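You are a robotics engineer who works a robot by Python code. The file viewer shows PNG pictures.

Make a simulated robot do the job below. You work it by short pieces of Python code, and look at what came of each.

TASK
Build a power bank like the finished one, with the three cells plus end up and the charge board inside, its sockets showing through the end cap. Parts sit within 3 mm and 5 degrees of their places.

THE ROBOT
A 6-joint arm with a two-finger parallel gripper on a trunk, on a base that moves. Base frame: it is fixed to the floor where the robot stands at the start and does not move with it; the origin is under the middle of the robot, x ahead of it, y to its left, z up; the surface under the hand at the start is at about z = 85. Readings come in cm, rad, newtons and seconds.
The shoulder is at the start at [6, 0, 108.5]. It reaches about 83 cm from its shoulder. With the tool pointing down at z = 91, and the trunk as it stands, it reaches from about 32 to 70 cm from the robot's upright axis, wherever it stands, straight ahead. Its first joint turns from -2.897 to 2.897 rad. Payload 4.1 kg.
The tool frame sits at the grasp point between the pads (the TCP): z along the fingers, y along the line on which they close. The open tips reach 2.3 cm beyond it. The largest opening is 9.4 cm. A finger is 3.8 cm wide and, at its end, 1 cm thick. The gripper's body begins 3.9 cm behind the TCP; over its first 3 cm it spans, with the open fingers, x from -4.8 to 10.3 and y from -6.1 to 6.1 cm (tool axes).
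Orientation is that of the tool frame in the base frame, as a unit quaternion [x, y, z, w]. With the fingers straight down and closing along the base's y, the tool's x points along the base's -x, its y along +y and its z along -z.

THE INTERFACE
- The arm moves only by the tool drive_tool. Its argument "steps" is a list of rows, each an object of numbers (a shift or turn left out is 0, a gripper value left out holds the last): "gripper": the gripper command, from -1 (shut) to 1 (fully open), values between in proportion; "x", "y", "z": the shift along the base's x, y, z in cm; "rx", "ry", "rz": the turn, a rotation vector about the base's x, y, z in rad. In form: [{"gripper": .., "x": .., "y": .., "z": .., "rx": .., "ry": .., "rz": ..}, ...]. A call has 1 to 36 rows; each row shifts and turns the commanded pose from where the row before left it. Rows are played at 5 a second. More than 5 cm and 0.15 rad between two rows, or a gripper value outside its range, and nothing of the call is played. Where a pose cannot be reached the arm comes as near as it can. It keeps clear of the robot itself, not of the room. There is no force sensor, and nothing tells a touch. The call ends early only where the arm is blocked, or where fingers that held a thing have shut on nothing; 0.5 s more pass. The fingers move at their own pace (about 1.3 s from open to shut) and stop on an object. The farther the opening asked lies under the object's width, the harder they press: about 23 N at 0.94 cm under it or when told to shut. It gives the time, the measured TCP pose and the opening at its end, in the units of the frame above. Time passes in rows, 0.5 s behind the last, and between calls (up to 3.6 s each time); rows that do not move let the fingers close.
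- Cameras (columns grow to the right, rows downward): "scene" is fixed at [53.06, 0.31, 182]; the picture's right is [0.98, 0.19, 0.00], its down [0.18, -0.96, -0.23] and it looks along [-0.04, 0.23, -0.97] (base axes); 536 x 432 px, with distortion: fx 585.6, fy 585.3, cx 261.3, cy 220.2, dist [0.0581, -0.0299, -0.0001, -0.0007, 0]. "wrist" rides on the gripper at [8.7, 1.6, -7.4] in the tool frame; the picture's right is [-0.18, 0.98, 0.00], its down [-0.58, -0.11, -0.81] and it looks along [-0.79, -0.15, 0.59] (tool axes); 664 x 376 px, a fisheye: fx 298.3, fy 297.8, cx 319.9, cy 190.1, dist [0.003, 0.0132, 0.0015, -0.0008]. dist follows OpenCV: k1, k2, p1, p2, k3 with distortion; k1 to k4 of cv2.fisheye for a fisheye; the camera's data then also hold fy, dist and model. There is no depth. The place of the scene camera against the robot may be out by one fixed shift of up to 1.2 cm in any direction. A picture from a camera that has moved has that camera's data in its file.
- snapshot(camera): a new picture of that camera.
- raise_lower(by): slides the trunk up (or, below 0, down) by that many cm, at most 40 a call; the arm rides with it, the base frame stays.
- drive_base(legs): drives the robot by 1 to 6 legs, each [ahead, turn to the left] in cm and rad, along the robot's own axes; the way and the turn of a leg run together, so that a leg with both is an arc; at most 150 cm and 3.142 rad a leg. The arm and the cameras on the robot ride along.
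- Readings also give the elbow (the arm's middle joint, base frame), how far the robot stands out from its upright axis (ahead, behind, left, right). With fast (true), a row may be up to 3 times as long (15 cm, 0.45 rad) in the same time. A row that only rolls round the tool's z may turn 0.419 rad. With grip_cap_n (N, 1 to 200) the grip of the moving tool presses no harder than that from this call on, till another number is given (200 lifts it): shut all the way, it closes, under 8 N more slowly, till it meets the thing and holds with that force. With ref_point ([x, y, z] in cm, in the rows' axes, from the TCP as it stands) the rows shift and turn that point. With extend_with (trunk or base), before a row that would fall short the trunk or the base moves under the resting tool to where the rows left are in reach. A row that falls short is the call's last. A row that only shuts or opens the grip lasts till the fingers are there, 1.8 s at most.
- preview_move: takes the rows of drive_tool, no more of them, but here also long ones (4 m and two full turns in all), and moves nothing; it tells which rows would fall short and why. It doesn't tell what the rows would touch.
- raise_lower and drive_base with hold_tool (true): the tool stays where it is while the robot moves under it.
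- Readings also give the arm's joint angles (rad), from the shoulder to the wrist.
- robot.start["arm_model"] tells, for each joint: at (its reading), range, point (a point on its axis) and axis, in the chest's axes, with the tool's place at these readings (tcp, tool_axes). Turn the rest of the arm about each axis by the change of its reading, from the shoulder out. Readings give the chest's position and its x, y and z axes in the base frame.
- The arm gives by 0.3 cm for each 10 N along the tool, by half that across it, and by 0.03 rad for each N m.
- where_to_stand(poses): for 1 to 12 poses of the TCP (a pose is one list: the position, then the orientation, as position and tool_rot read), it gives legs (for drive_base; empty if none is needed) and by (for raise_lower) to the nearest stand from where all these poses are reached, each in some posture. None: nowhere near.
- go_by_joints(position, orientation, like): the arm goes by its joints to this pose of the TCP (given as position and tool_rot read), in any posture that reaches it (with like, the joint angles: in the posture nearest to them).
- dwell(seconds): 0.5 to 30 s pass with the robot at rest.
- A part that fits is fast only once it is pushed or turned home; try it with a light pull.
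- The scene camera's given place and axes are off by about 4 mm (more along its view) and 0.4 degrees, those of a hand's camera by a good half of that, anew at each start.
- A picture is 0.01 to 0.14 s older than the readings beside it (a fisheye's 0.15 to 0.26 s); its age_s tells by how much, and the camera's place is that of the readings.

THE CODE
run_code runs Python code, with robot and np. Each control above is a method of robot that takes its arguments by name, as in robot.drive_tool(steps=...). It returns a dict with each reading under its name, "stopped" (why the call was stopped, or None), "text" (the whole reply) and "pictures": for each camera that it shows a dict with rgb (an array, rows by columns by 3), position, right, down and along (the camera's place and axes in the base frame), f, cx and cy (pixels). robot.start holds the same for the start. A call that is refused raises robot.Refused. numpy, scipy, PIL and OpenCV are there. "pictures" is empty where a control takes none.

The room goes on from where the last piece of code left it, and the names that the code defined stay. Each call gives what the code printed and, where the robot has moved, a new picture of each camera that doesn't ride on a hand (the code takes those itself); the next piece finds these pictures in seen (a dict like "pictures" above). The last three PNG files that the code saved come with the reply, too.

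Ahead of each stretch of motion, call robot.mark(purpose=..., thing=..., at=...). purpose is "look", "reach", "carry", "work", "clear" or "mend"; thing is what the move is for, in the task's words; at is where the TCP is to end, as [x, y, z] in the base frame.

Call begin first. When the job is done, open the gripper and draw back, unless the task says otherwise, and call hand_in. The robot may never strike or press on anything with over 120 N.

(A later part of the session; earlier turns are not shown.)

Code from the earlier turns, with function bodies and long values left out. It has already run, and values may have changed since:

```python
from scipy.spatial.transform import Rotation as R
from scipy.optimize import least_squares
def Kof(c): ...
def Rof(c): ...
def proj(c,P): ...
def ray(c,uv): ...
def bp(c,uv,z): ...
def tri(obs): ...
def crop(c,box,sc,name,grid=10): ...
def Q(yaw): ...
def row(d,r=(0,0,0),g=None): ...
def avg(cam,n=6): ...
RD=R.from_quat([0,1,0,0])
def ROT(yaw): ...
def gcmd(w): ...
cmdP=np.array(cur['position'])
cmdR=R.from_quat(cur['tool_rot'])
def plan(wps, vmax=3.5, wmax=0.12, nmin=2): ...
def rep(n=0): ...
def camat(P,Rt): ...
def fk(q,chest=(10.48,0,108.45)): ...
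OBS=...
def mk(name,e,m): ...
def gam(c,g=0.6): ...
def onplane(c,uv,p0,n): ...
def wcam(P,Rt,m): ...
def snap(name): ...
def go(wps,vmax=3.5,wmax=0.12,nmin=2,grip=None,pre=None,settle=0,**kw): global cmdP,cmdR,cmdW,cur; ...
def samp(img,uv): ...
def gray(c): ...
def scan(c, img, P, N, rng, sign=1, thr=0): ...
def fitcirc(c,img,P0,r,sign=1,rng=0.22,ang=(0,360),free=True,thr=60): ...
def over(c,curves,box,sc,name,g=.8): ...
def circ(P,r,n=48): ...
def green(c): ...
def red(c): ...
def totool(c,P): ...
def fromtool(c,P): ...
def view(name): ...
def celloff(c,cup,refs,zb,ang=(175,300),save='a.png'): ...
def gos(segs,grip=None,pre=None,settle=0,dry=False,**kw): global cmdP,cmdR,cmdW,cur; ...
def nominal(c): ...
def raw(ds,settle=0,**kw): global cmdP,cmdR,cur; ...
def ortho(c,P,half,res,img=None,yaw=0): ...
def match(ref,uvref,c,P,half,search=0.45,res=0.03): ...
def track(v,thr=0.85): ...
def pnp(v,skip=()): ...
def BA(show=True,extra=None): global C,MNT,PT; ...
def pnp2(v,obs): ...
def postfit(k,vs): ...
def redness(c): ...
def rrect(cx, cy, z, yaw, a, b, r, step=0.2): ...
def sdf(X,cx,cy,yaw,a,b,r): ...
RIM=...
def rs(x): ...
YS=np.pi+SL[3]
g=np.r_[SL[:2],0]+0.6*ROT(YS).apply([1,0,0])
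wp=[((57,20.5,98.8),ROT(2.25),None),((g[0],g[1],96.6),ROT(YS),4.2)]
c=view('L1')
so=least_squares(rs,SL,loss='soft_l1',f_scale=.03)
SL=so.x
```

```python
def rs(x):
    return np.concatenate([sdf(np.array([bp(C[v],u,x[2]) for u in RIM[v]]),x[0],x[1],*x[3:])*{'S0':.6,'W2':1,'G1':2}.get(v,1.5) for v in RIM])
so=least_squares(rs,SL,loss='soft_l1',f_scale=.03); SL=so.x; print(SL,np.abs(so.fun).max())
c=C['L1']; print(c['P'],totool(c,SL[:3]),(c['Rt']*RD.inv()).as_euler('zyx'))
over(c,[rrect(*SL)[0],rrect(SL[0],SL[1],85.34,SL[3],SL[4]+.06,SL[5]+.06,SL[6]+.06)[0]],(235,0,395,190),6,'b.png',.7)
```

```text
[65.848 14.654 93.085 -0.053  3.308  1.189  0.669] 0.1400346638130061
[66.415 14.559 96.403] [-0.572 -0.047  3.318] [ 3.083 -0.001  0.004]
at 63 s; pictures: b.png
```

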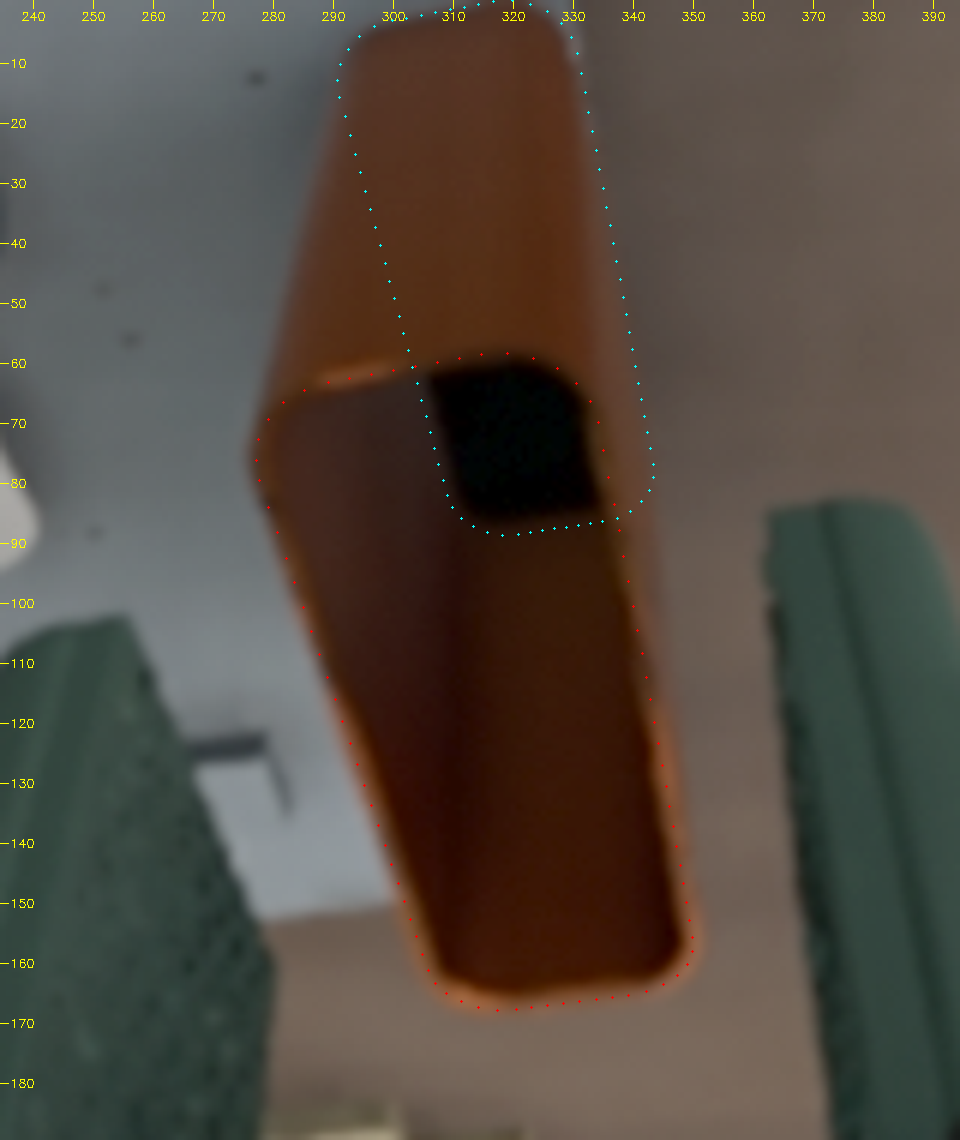

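```python
go([(cmdP+[0.03,0.045,-5.7],ROT(YS+0.004),None)],vmax=2,grip=0,grip_cap_n=200)
c=view('L2'); c=pnp('L2',skip=('blk','jg1','jg2','screwP','screw2','finA','finC'))
crop(gam(c,.8),(0,0,664,376),2,'a.png',50);
over(c,[rrect(*SL)[0],rrect(SL[0],SL[1],85.34,SL[3],SL[4]+.06,SL[5]+.06,SL[6]+.06)[0]],(215,10,395,235),5,'b.png',.7)
print(totool(c,SL[:3]),totool(c,np.r_[SL[:2],85.34]))
```

```text
rows 6 stopped None cmd [66.425 14.603 90.9  ] meas [66.44, 14.55, 90.7] d [ 0.015 -0.053 -0.2  ] dR [0.    0.002 0.001] w 2.43 q [-0.283, 0.78, 0.0, 1.52, 0.003, 0.84, -2.81] trunk [-51.5, 7.5]
  fk [66.491 14.576 90.658]
pnp L2 [ 0.052 -0.009 -0.016  0.    -0.001  0.001] P [66.519 14.584 90.637] n 5 med 0.18 max 0.50
[-0.672 -0.042 -2.448] [-0.676 -0.025  5.297]
at 65 s; pictures: scene, a.png, b.png
```

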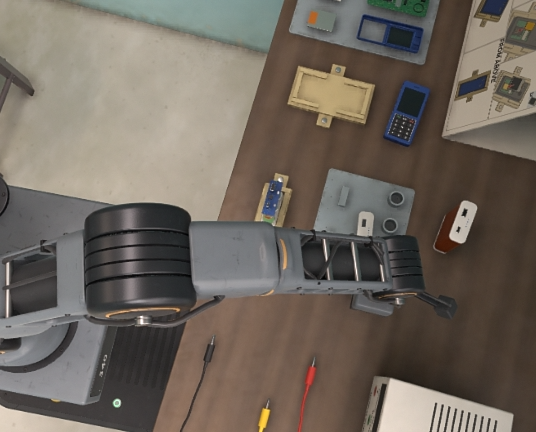

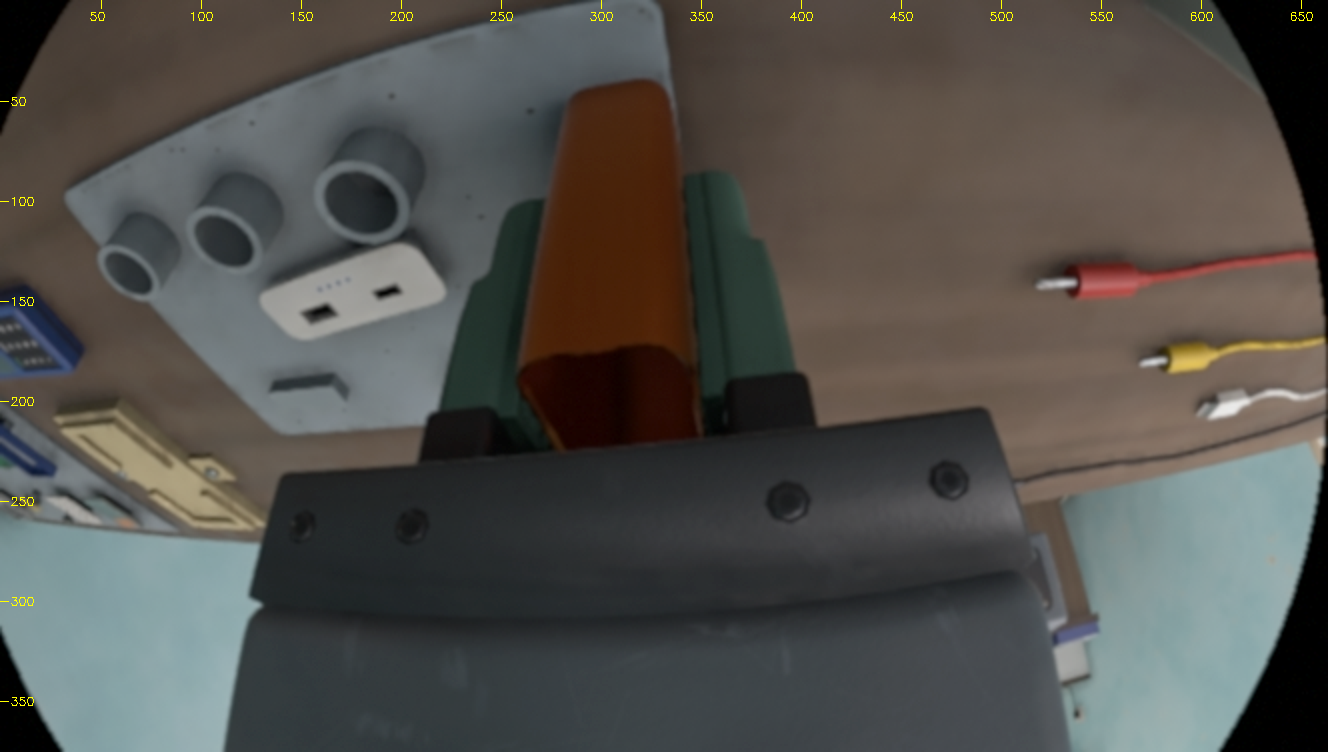

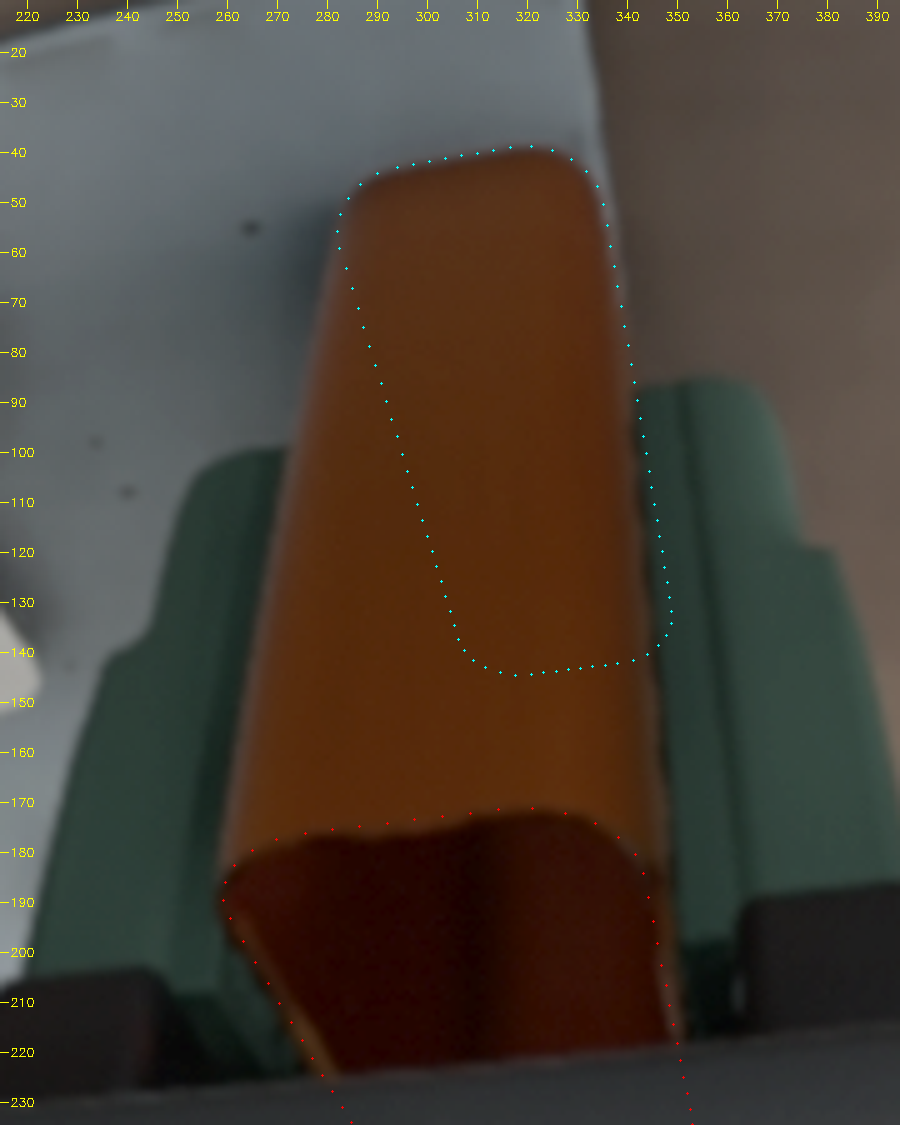

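```python
crop(gam(C['L2'],.5),(250,155,360,230),10,'c.png')
CC=(PT['cupA']+PT['cupB']+PT['cupC'])/3; YJ=np.arctan2(*(PT['cupC']-PT['cupA'])[[1,0]]); print(CC,YJ)
t=CC+0.68*ROT(YJ).apply([1,0,0])+[-0.06,-0.05,0]
robot.mark(purpose='carry',thing='sleeve',at=[float(t[0]),float(t[1]),91.65])
gos([([(cmdP+[0,0,2.5],None,None),((61,18,100),ROT(2.45),None),((52,22.7,101.6),ROT(1.65),None),((t[0],t[1],101.2),ROT(YJ),None)],3.3),([((t[0],t[1],99.0),None,None)],1.5)],settle=1)
c=view('L3'); c=pnp('L3',skip=('jg1','jg2','screw2'))
crop(gam(c,.8),(0,0,664,376),2,'a.png',50);
def trr(c,cx,cy,z,yaw,a,b,r):
    P,N=rrect(cx,cy,z,yaw,a,b,r); return fromtool(c,P),c['Rt'].apply(N)
over(c,[trr(c,-.68,0,5.3,0,3.35,1.24,.72)[0],circ(np.r_[PT['cupA'][:2],92.75],.9)],(255,0,365,100),8,'b.png',.7)
print(fromtool(c,[-.68,0,5.3])-CC,(c['Rt']*RD.inv()).as_euler('zyx'))
```

```text
[49.5   24.853 88.111] 1.487842419685333
rows 21 stopped None cmd [49.384 24.126 99.   ] meas [49.37, 24.21, 98.88] d [-0.014  0.084 -0.12 ] dR [ 0.004  0.001 -0.003] w 2.43 q [-0.634, 0.333, 0.0, 1.984, 0.005, 0.822, -0.855] trunk [-51.5, 7.5]
  fk [49.374 24.256 98.865]
pnp L3 [ 0.07   0.004  0.094  0.     0.    -0.001] P [49.42  24.279 98.964] n 11 med 0.15 max 0.39
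[-0.025  0.131  5.557] [1.485 0.001 0.005]
at 70 s; pictures: scene, c.png, a.png, b.png
```

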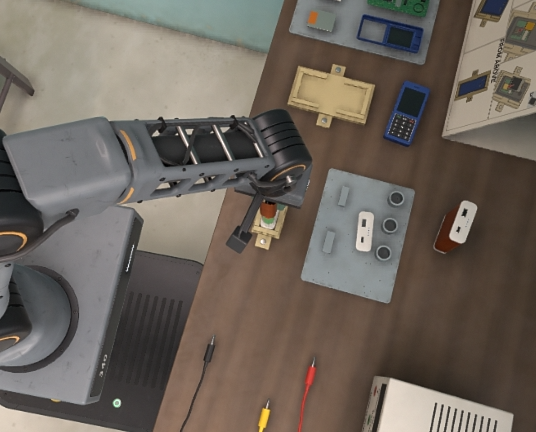

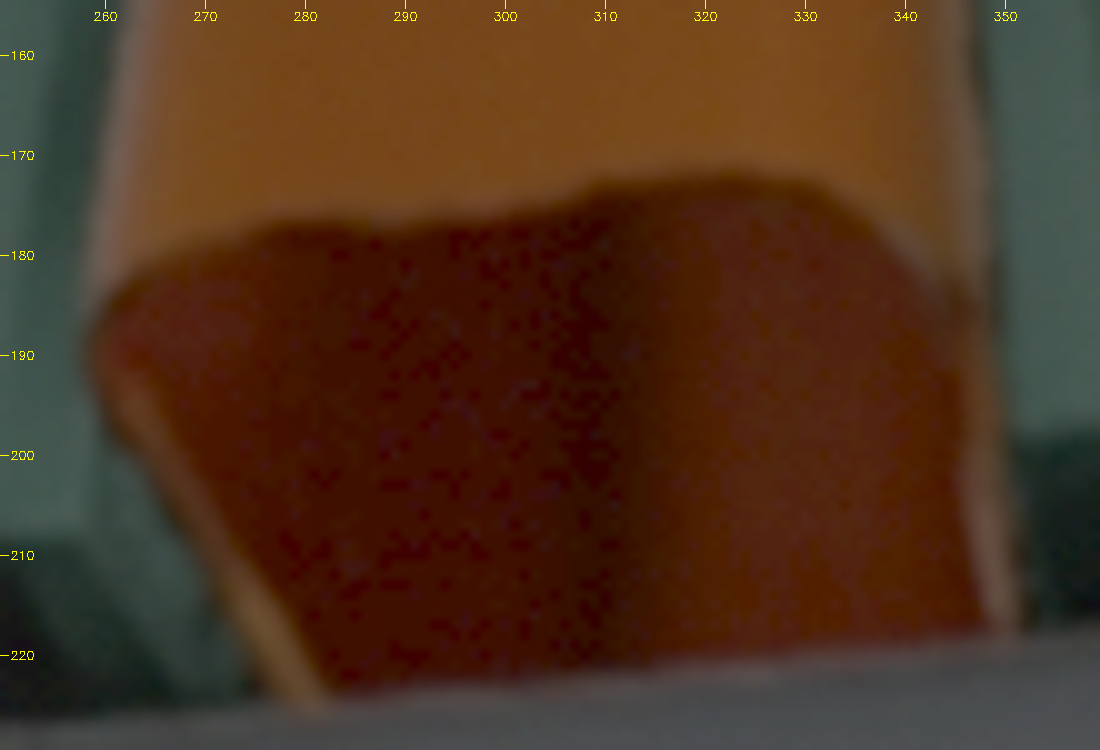

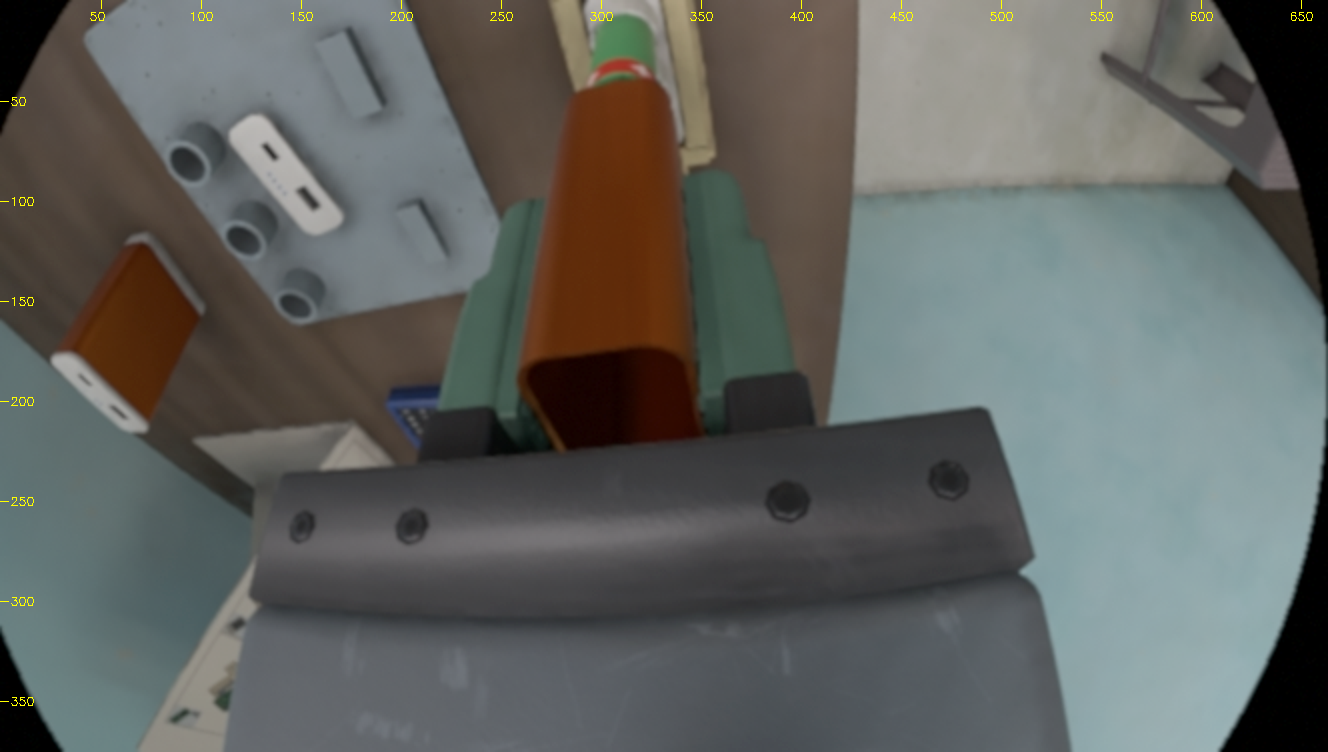

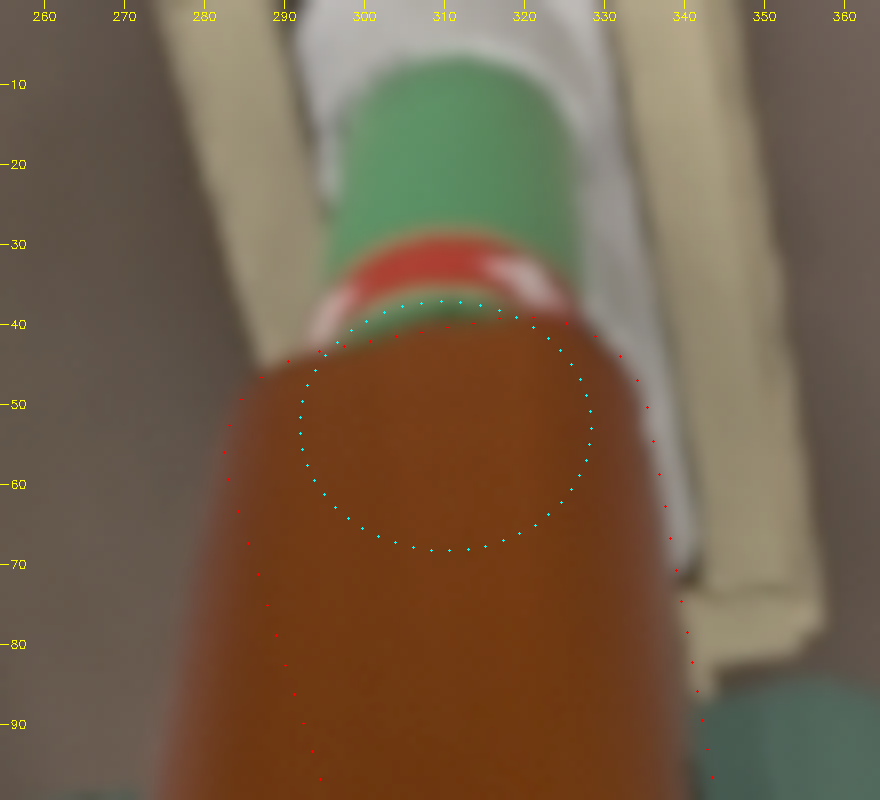

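```python
bc=np.array([bp(C['R4'],u,93.0) for u in ((282.5,53),(329.3,44.8),(309.3,142.5),(345.5,137.5))]); print(bc,bc.mean(0),totool(c,bc))
dx=float(np.clip((bc.mean(0)[0]+CC[0])/2-fromtool(c,[-.68,0,5.3])[0],-.1,.1)); print(dx)
raw([(dx,-0.13,-0.2,0,0,0.002),(0,0,-0.35),(0,0,-0.4),(0,0,-0.35)])
c=view('L4'); c=pnp('L4',skip=('jg1','jg2','screw2'))
over(c,[trr(c,-.68,0,5.3,0,3.35,1.24,.72)[0],circ(PT['cupA'],1.06)],(255,0,365,100),8,'b.png',.7)
print(fromtool(c,[-.68,0,5.3])-CC,(c['Rt']*RD.inv()).as_euler('zyx'))
```

```text
[[50.228 22.011 93.   ]
 [48.189 22.175 93.   ]
 [50.695 27.655 93.   ]
 [48.675 27.793 93.   ]] [49.447 24.908 93.   ] [[ 2.221 -1.007  5.952]
 [ 2.233  1.038  5.954]
 [-3.442 -0.986  5.981]
 [-3.406  1.039  5.983]]
-0.0015179500408706303
rows 4 stopped None cmd [49.382 23.996 97.7  ] meas [49.43, 24.06, 97.56] d [ 0.048  0.064 -0.14 ] dR [ 0.004  0.001 -0.005] w 2.43 q [-0.628, 0.358, 0.0, 1.995, 0.005, 0.789, -0.862] trunk [-51.5, 7.5]
  fk [49.444 24.001 97.549]
pnp L4 [-0.012 -0.002  0.076  0.002  0.    -0.001] P [49.434 24.044 97.634] n 11 med 0.14 max 0.34
[-0.019 -0.107  4.226] [1.484 0.002 0.005]
at 71 s; pictures: scene, b.png
```

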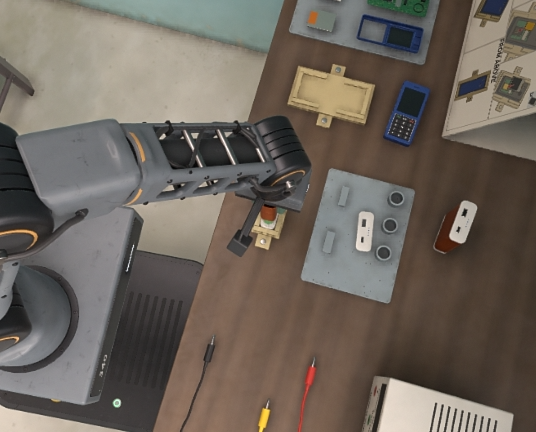

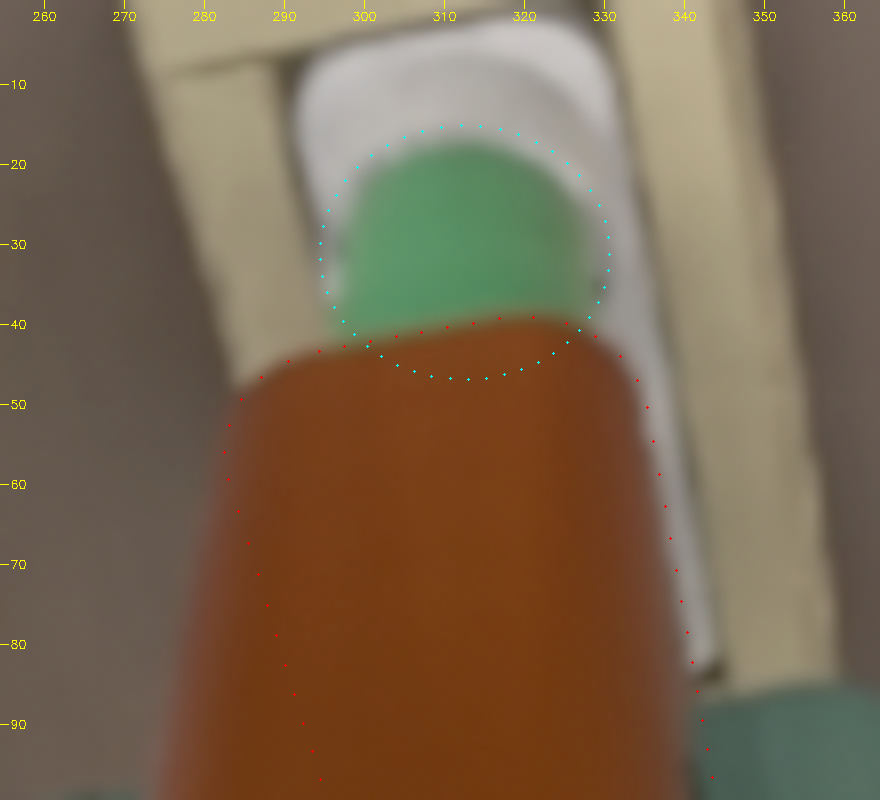

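```python
go([(cmdP+[0.01,0.08,-3.85],R.from_rotvec([-0.003,0,0.003])*cmdR,None)],vmax=1.3,settle=1)
c=view('L5'); c=pnp('L5',skip=('jg1','jg2','screw2'))
over(c,[trr(c,-.68,0,5.3,0,3.35,1.24,.72)[0],circ(PT['cupA'],1.06),rrect(CC[0],CC[1],86.33,YJ,3.35,1.24,.72)[0]],(255,0,365,100),8,'b.png',.7)
print(fromtool(c,[-.68,0,5.3])-CC,(c['Rt']*RD.inv()).as_euler('zyx'))
```

```text
rows 6 stopped None cmd [49.392 24.076 93.85 ] meas [49.36, 24.06, 93.82] d [-0.032 -0.016 -0.03 ] dR [-0.003  0.     0.   ] w 2.43 q [-0.635, 0.44, 0.0, 2.011, -0.007, 0.693, -0.855] trunk [-51.5, 7.5]
  fk [49.366 24.122 93.795]
pnp L5 [ 0.055  0.039  0.193  0.001 -0.    -0.001] P [49.414 24.162 93.99 ] n 8 med 0.08 max 0.48
[-0.031 -0.036  0.577] [ 1.494 -0.001 -0.004]
at 72 s; pictures: scene, b.png
```

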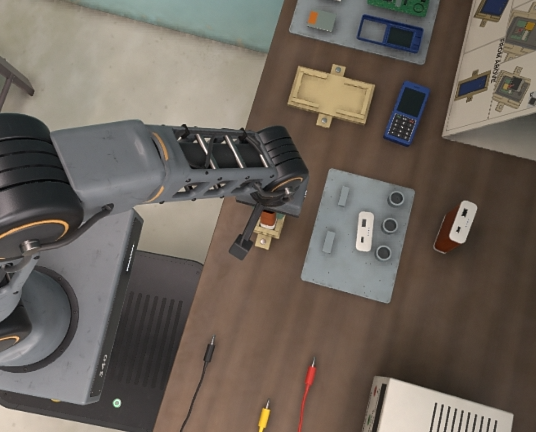

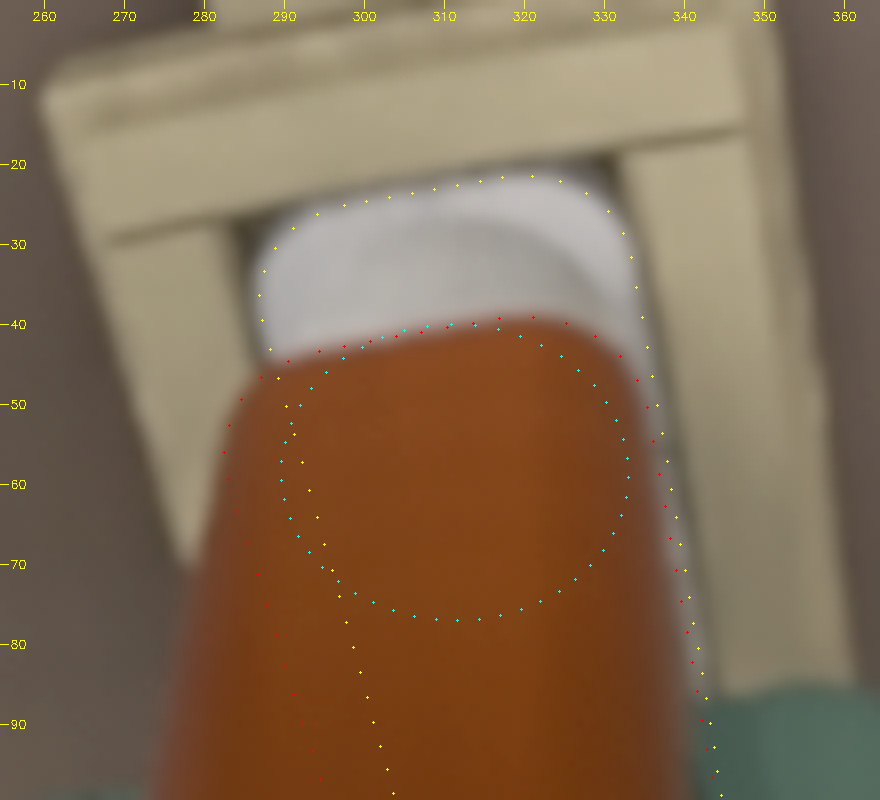

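```python
raw([(0.03,0.01,-0.25,0,0,-0.002),(0,0,-0.3),(0,0,-0.3),(0,0,-0.3)])
c=view('L6'); c=pnp('L6',skip=('jg1','jg2','screw2'))
def shl(c,name='b.png'):
    over(c,[trr(c,-.68,0,5.3,0,3.35,1.24,.72)[0],trr(c,-.68,0,-2.45,0,3.25,1.13,.61)[0],rrect(CC[0],CC[1],86.33,YJ,3.35,1.24,.72)[0]],(235,0,385,230),5,name,.7)
    print(fromtool(c,[-.68,0,5.3]),fromtool(c,[-.68,0,5.3])-CC,(c['Rt']*RD.inv()).as_euler('zyx'))
shl(c)
```

```text
rows 4 stopped None cmd [49.422 24.086 92.7  ] meas [49.34, 24.02, 92.64] d [-0.082 -0.066 -0.06 ] dR [-0.001 -0.001  0.002] w 2.43 q [-0.634, 0.468, 0.0, 2.014, -0.005, 0.661, -0.857] trunk [-51.5, 7.5]
  fk [49.386 24.117 92.58 ]
pnp L6 [ 0.077  0.028 -0.012  0.001  0.001 -0.   ] P [49.43  24.151 92.59 ] n 12 med 0.13 max 0.32
[49.481 24.814 87.288] [-0.019 -0.039 -0.822] [ 1.494  0.    -0.003]
at 73 s; pictures: scene, b.png
```

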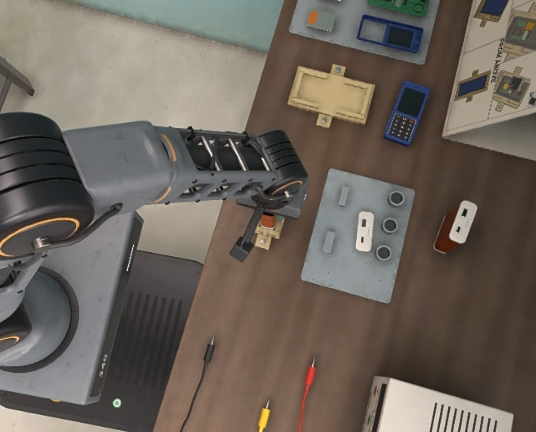

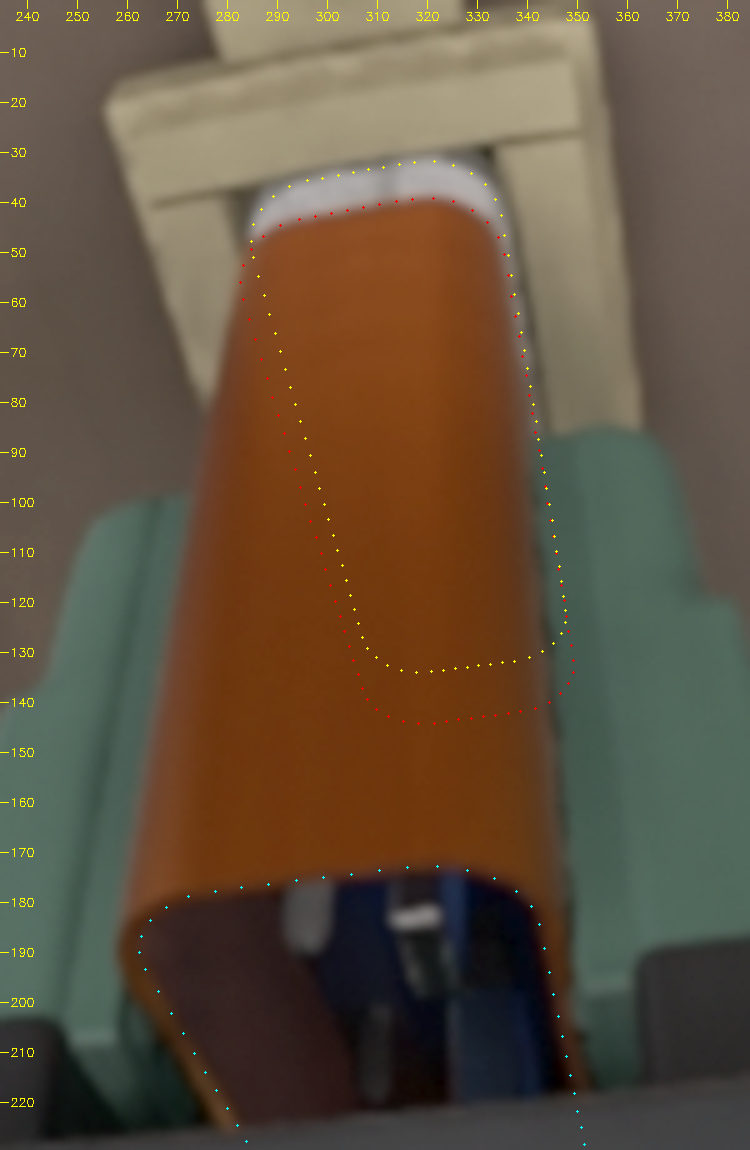

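```python
robot.mark(purpose='work',thing='sleeve',at=[49.43,24.15,91.6])
raw([(0.01,0,-0.35),(0,0,-0.35),(0,0,-0.3),(0,0,-0.3),(0,0,-0.25)])
c=view('L7'); c=pnp('L7',skip=('jg1','jg2','screw2'))
shl(c)
```

```text
rows 5 stopped None cmd [49.432 24.086 91.15 ] meas [49.49, 24.25, 91.66] d [0.058 0.164 0.51 ] dR [ 0.004 -0.004  0.002] w 2.43 q [-0.634, 0.494, 0.0, 2.011, -0.003, 0.635, -0.859] trunk [-51.5, 7.5]
  fk [49.503 24.231 91.587]
pnp L7 [ 0.063 -0.05   0.007  0.001  0.     0.   ] P [49.539 24.194 91.636] n 10 med 0.12 max 0.39
[49.604 24.876 86.337] [ 0.104  0.022 -1.774] [ 1.495 -0.002  0.001]
at 75 s; pictures: scene, b.png
```

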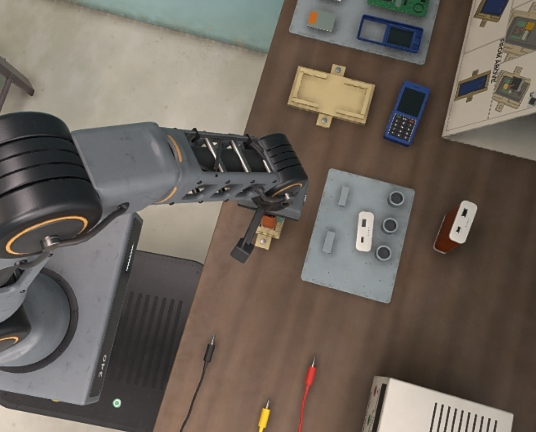

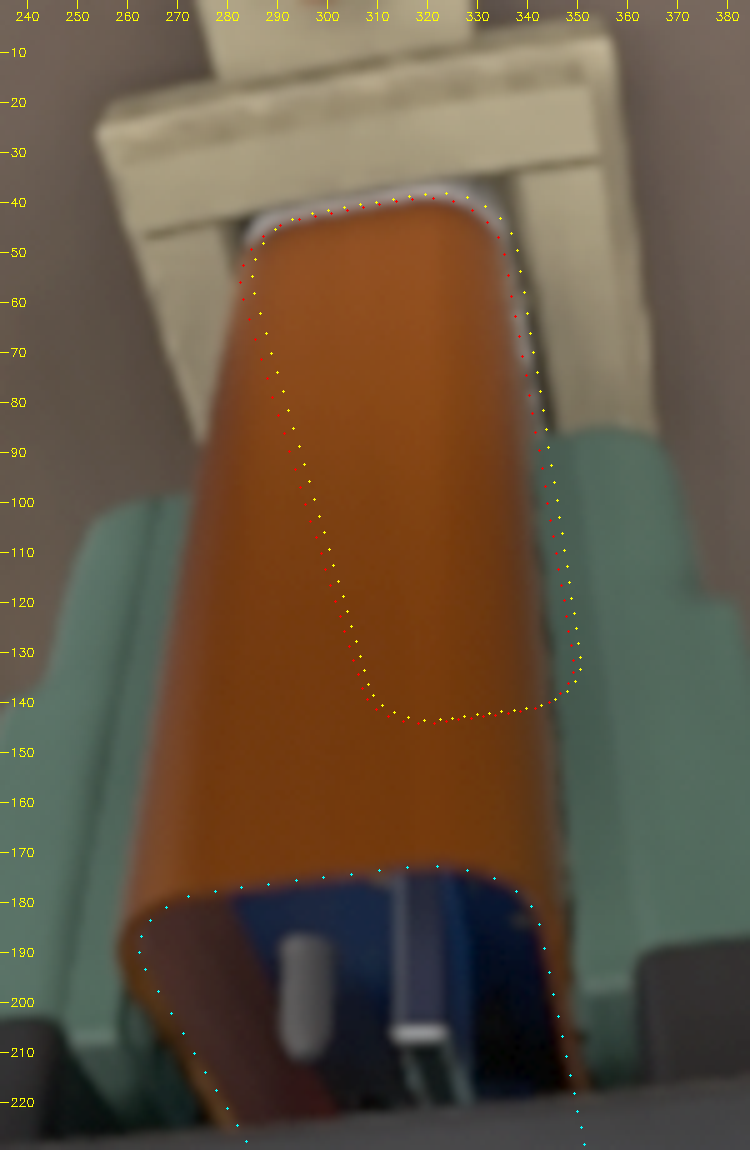

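```python
raw([(-0.06,-0.02,-0.2),(-0.04,0,-0.2)])
c=view('L8'); c=pnp('L8',skip=('jg1','jg2','screw2'))
shl(c,'a.png')
raw([(0.05,0.02,0.5),(0.03,0,0.5),(0,0,0.35)],settle=1)
c=view('L9'); c=pnp('L9',skip=('jg1','jg2','screw2'))
shl(c,'b.png')
```

```text
rows 2 stopped None cmd [49.332 24.066 90.75 ] meas [49.42, 24.09, 91.46] d [0.088 0.024 0.71 ] dR [ 0.004 -0.007  0.005] w 2.47 q [-0.634, 0.496, 0.0, 2.014, -0.003, 0.627, -0.86] trunk [-51.5, 7.5]
  fk [49.486 24.219 91.437]
pnp L8 [ 0.068 -0.028  0.185  0.001 -0.001 -0.001] P [49.51  24.196 91.642] n 7 med 0.12 max 0.42
[49.594 24.889 86.344] [ 0.094  0.036 -1.767] [ 1.495 -0.006  0.003]
rows 4 stopped None cmd [49.412 24.086 92.1  ] meas [49.39, 24.11, 91.9] d [-0.022  0.024 -0.2  ] dR [-0.001 -0.001  0.004] w 2.48 q [-0.635, 0.483, 0.0, 2.016, -0.007, 0.642, -0.853] trunk [-51.5, 7.5]
  fk [49.381 24.139 91.921]
pnp L9 [ 0.019  0.006 -0.116  0.002  0.    -0.001] P [49.367 24.165 91.792] n 10 med 0.11 max 0.22
[49.427 24.829 86.49 ] [-0.073 -0.025 -1.621] [ 1.494 -0.001 -0.003]
at 76 s; pictures: scene, a.png, b.png
```

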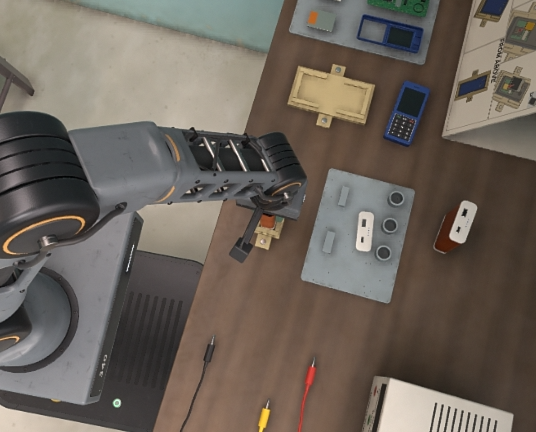

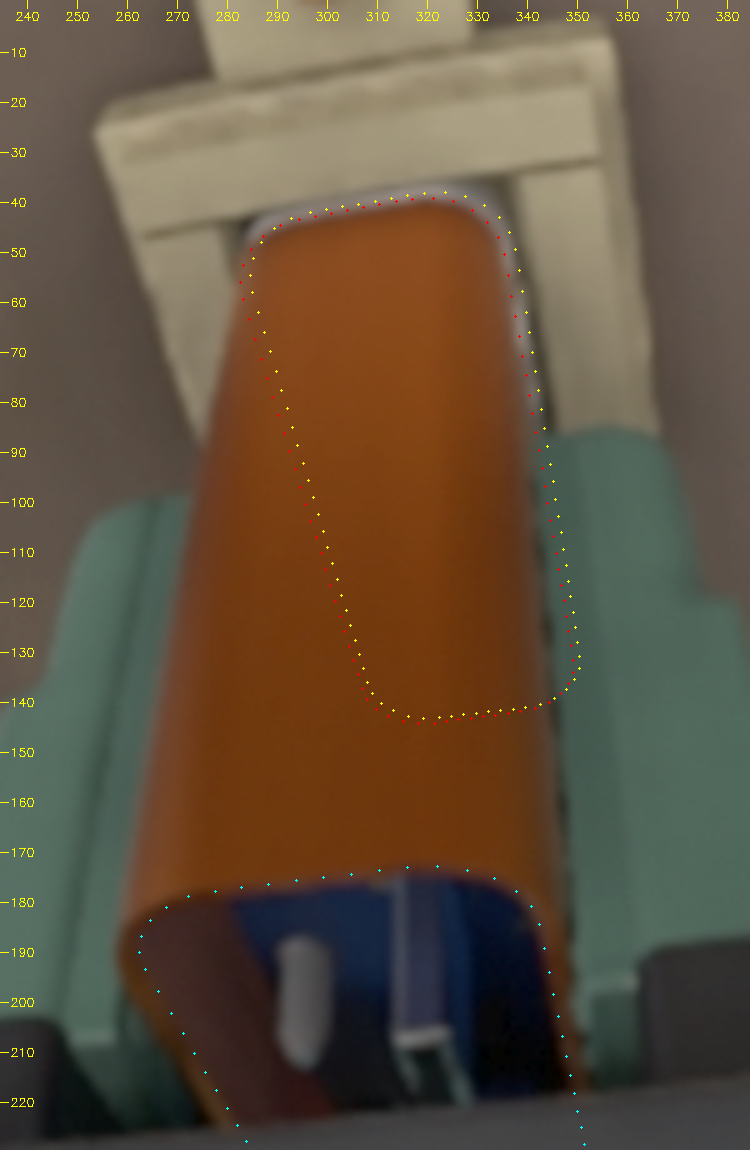

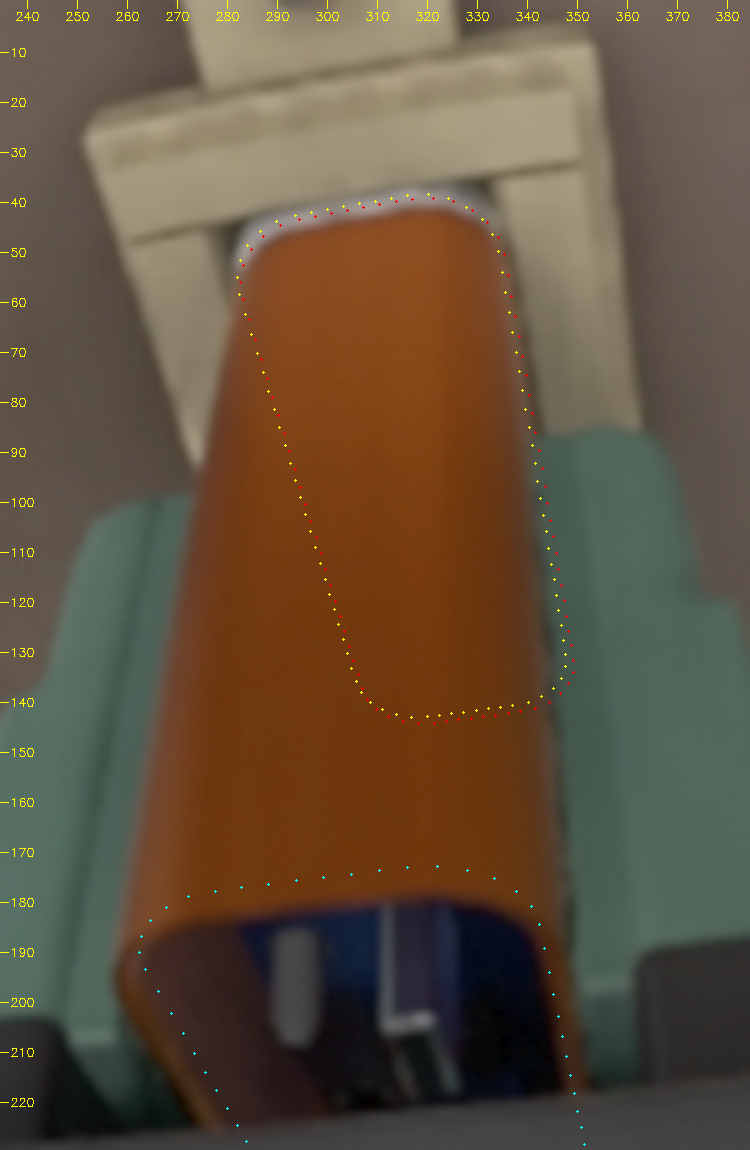

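```python
over(C['B1'],[circ(np.r_[PT['cupC'][:2],86.33],1.06),rrect(CC[0],CC[1],86.33,YJ,3.35,1.24,.72)[0],circ(PT['cupC'],1.06)],(490,0,600,110),10,'a.png',.8)
over(C['W4'],[circ(np.r_[PT['cupA'][:2],86.33],1.06),rrect(CC[0],CC[1],86.33,YJ,3.35,1.24,.72)[0],circ(PT['cupA'],1.06)],(530,10,630,130),9,'b.png',.8)
# finished bank pose from its two ports, using the cap's layout
uA=(PT['capA']-PT['capC'])[:2]; yc=np.arctan2(uA[1],uA[0]); uF=(PT['finA']-PT['finC'])[:2]; yf=np.arctan2(uF[1],uF[0]); print(yc,yf)
def fitrr(vs,x0,imgf,sign,free,sel=None,rng=.2,thr=60):
    x=np.array(x0,float)
    for it in range(4):
        P,N=rrect(*x); ob=[]
        for v in vs:
            t_,g_,ok=scan(C[v],imgf(C[v]),P,N,rng,sign,thr)
            if sel: ok&=sel(C[v],P,N)
            X=(P+t_[:,None]*N)[ok]; ob.append((C[v]['position'],X))
        def rs_(f):
            y=x.copy(); y[free]=f
            return np.concatenate([sdf(o+(X-o)*((y[2]-o[2])/(X[:,2:]-o[2])),y[0],y[1],*y[3:]) for o,X in ob])
        so=least_squares(rs_,x[free],loss='cauchy',f_scale=.015); x[free]=so.x
    print('fit',x,'n',len(so.fun),'inl',(np.abs(so.fun)<.025).sum()); return x
far=lambda c,P,N:((P-c['position'])*N).sum(1)>0.5
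CP=fitrr(['B1','B2','G1','G2','L1','L2','W3'],[65.35,24,86.06,yc,3.35,1.24,.72],gray,-1,[0,1,2,3,4,5,6],far,rng=.3)
for k in ('capA','capC'):
    d_=PT[k][:2]-CP[:2]; print(k,d_@[np.cos(CP[3]),np.sin(CP[3])],d_@[np.sin(CP[3]),-np.cos(CP[3])])
```

```text
1.619586805071243 1.3457905284053298
fit [65.329 24.041 86.042  1.622  3.353  1.257  0.731] n 320 inl 274
capA 1.3601229305929619 -0.29591739223402347
capC -1.507533560288133 -0.30264763668218225
at 76 s; pictures: a.png, b.png
```

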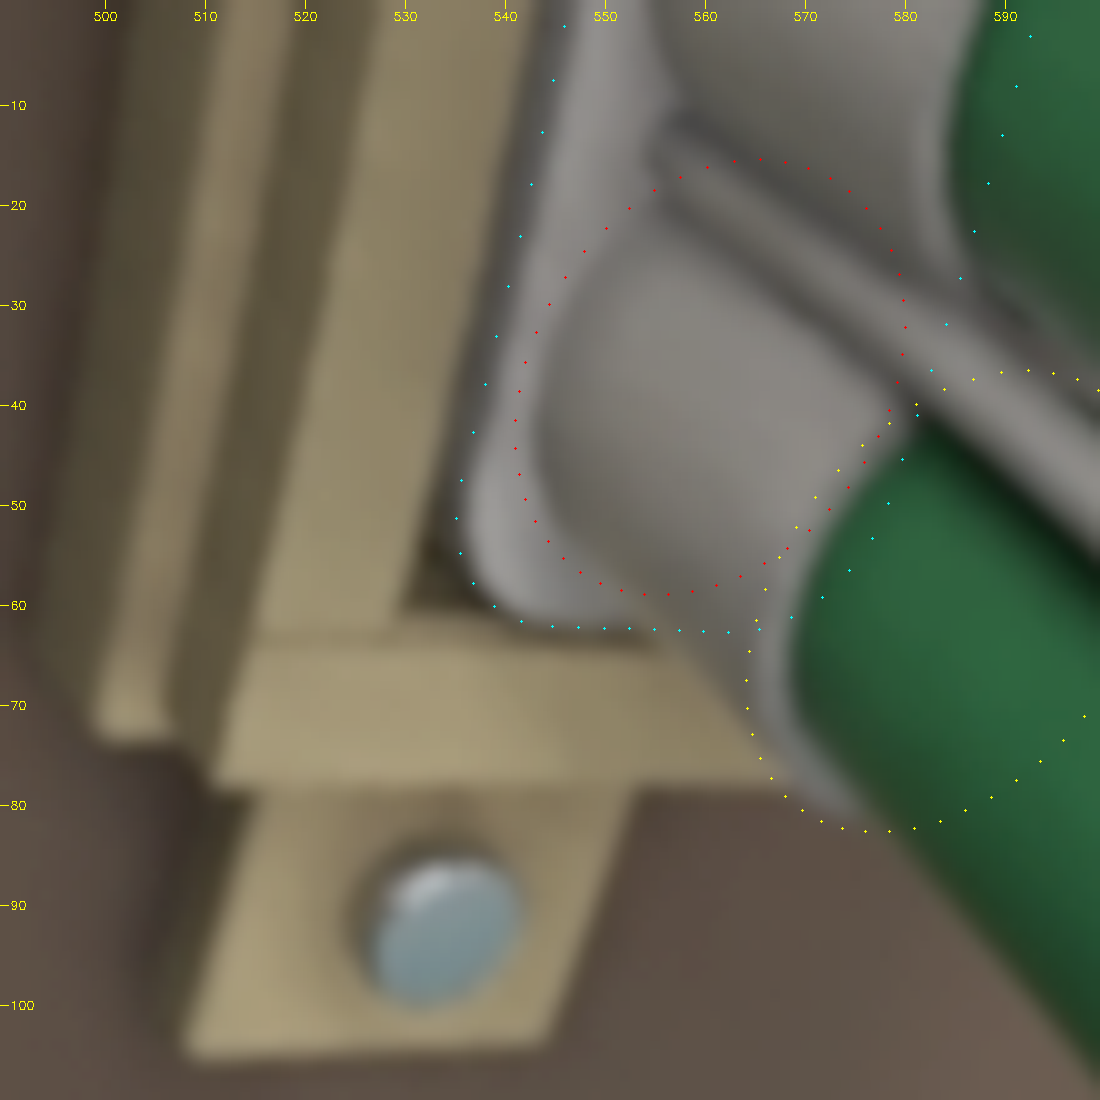

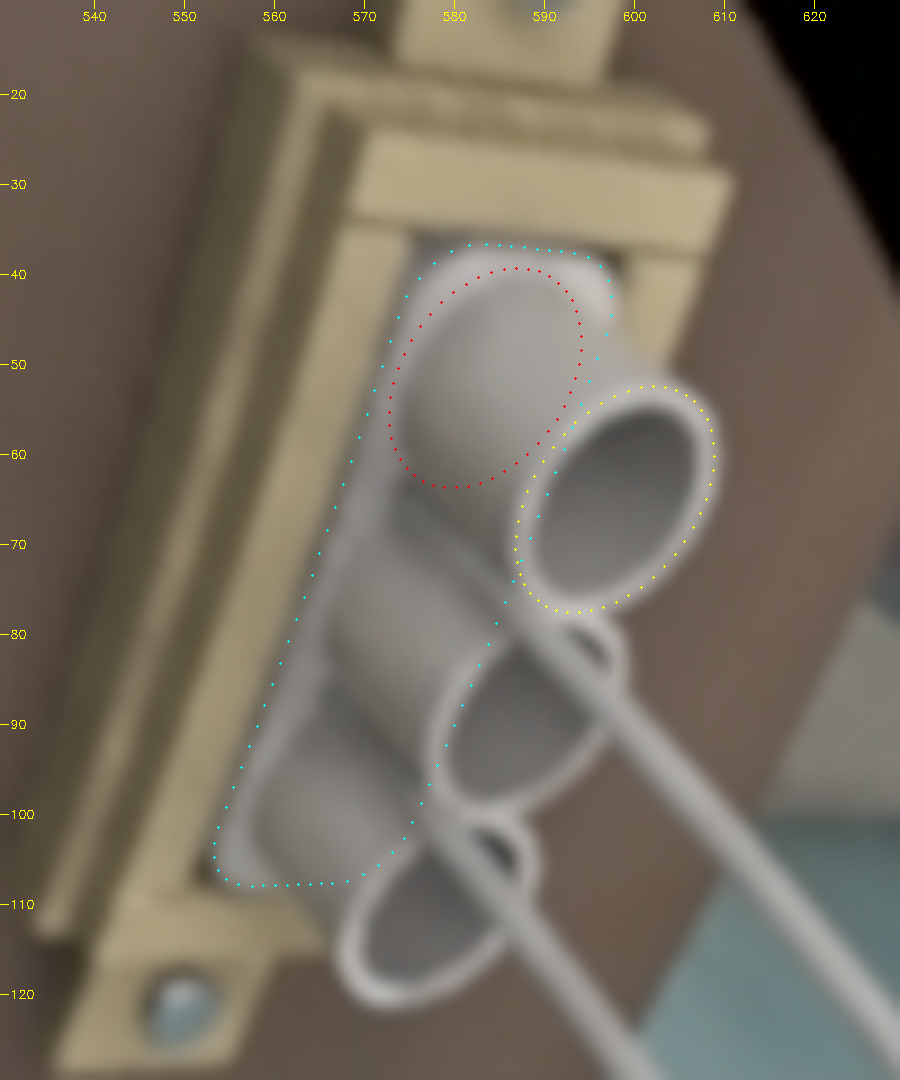

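```python
print('jg1',tri([(C['W4'],(575.3,35.3)),(C['W3'],(453.5,7.3)),(C['W2'],(340.3,4.6)),(C['H11'],(292,48.3))]))
print('jg2',tri([(C['W4'],(599.3,37.3)),(C['W3'],(485.5,7.3)),(C['H11'],(337.3,40.2))]))
print('outer',tri([(C['W4'],(539.3,117.1)),(C['B1'],(510.3,78.7)),(C['S0'],(291.8,188.6))]))
print('outer2',tri([(C['W4'],(611.3,28.7)),(C['H11'],(349,26.8))]))
BS=fitrr(['W2','W3','W4','G1','H1'],[CC[0],CC[1],86.35,YJ,3.35,1.25,.73],lambda c:c['rgb'][...,2].astype(float),-1,[2],far,rng=.15,thr=100)
u=np.array([np.cos(yf),np.sin(yf)]); n=np.array([u[1],-u[0]]); f0=PT['finA'][:2]-1.36*u+0.3*n
FP=fitrr(['G3','H1','B3','L3','S0'],[*f0,93.8,yf,3.35,1.25,.73],gray,-1,[0,1,2,3],far)
cv=[rrect(FP[0],FP[1],z,*FP[3:])[0] for z in (FP[2],FP[2]-.3,FP[2]-.3-7.75,85.04)]
over(C['G3'],cv,(5,10,195,245),5,'a.png',.7)
over(C['G2'],cv,(85,80,225,265),6,'b.png',.7)
over(C['B2'],cv,(0,110,100,310),6,'c.png',.7)
```

```text
jg1 (array([50.548, 21.365, 86.306]), [array([ 0.2, -0.1]), array([-0.2, -0.1]), array([-0.5,  0.1]), array([0.6, 0.4])])
jg2 (array([47.921, 21.599, 86.211]), [array([0.2, 0.1]), array([-0.2, -0.3]), array([-0. ,  0.3])])
outer (array([52.196, 28.741, 86.566]), [array([0. , 0.3]), array([-1. ,  0.7]), array([-0.3,  0.3])])
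outer2 (array([47.072, 20.786, 86.397]), [array([0.1, 0.4]), array([-0.2, -0.5])])
fit [49.5   24.853 86.394  1.488  3.35   1.25   0.73 ] n 95 inl 46
fit [78.716 26.354 93.829  1.345  3.35   1.25   0.73 ] n 212 inl 118
at 76 s; pictures: a.png, b.png, c.png
```

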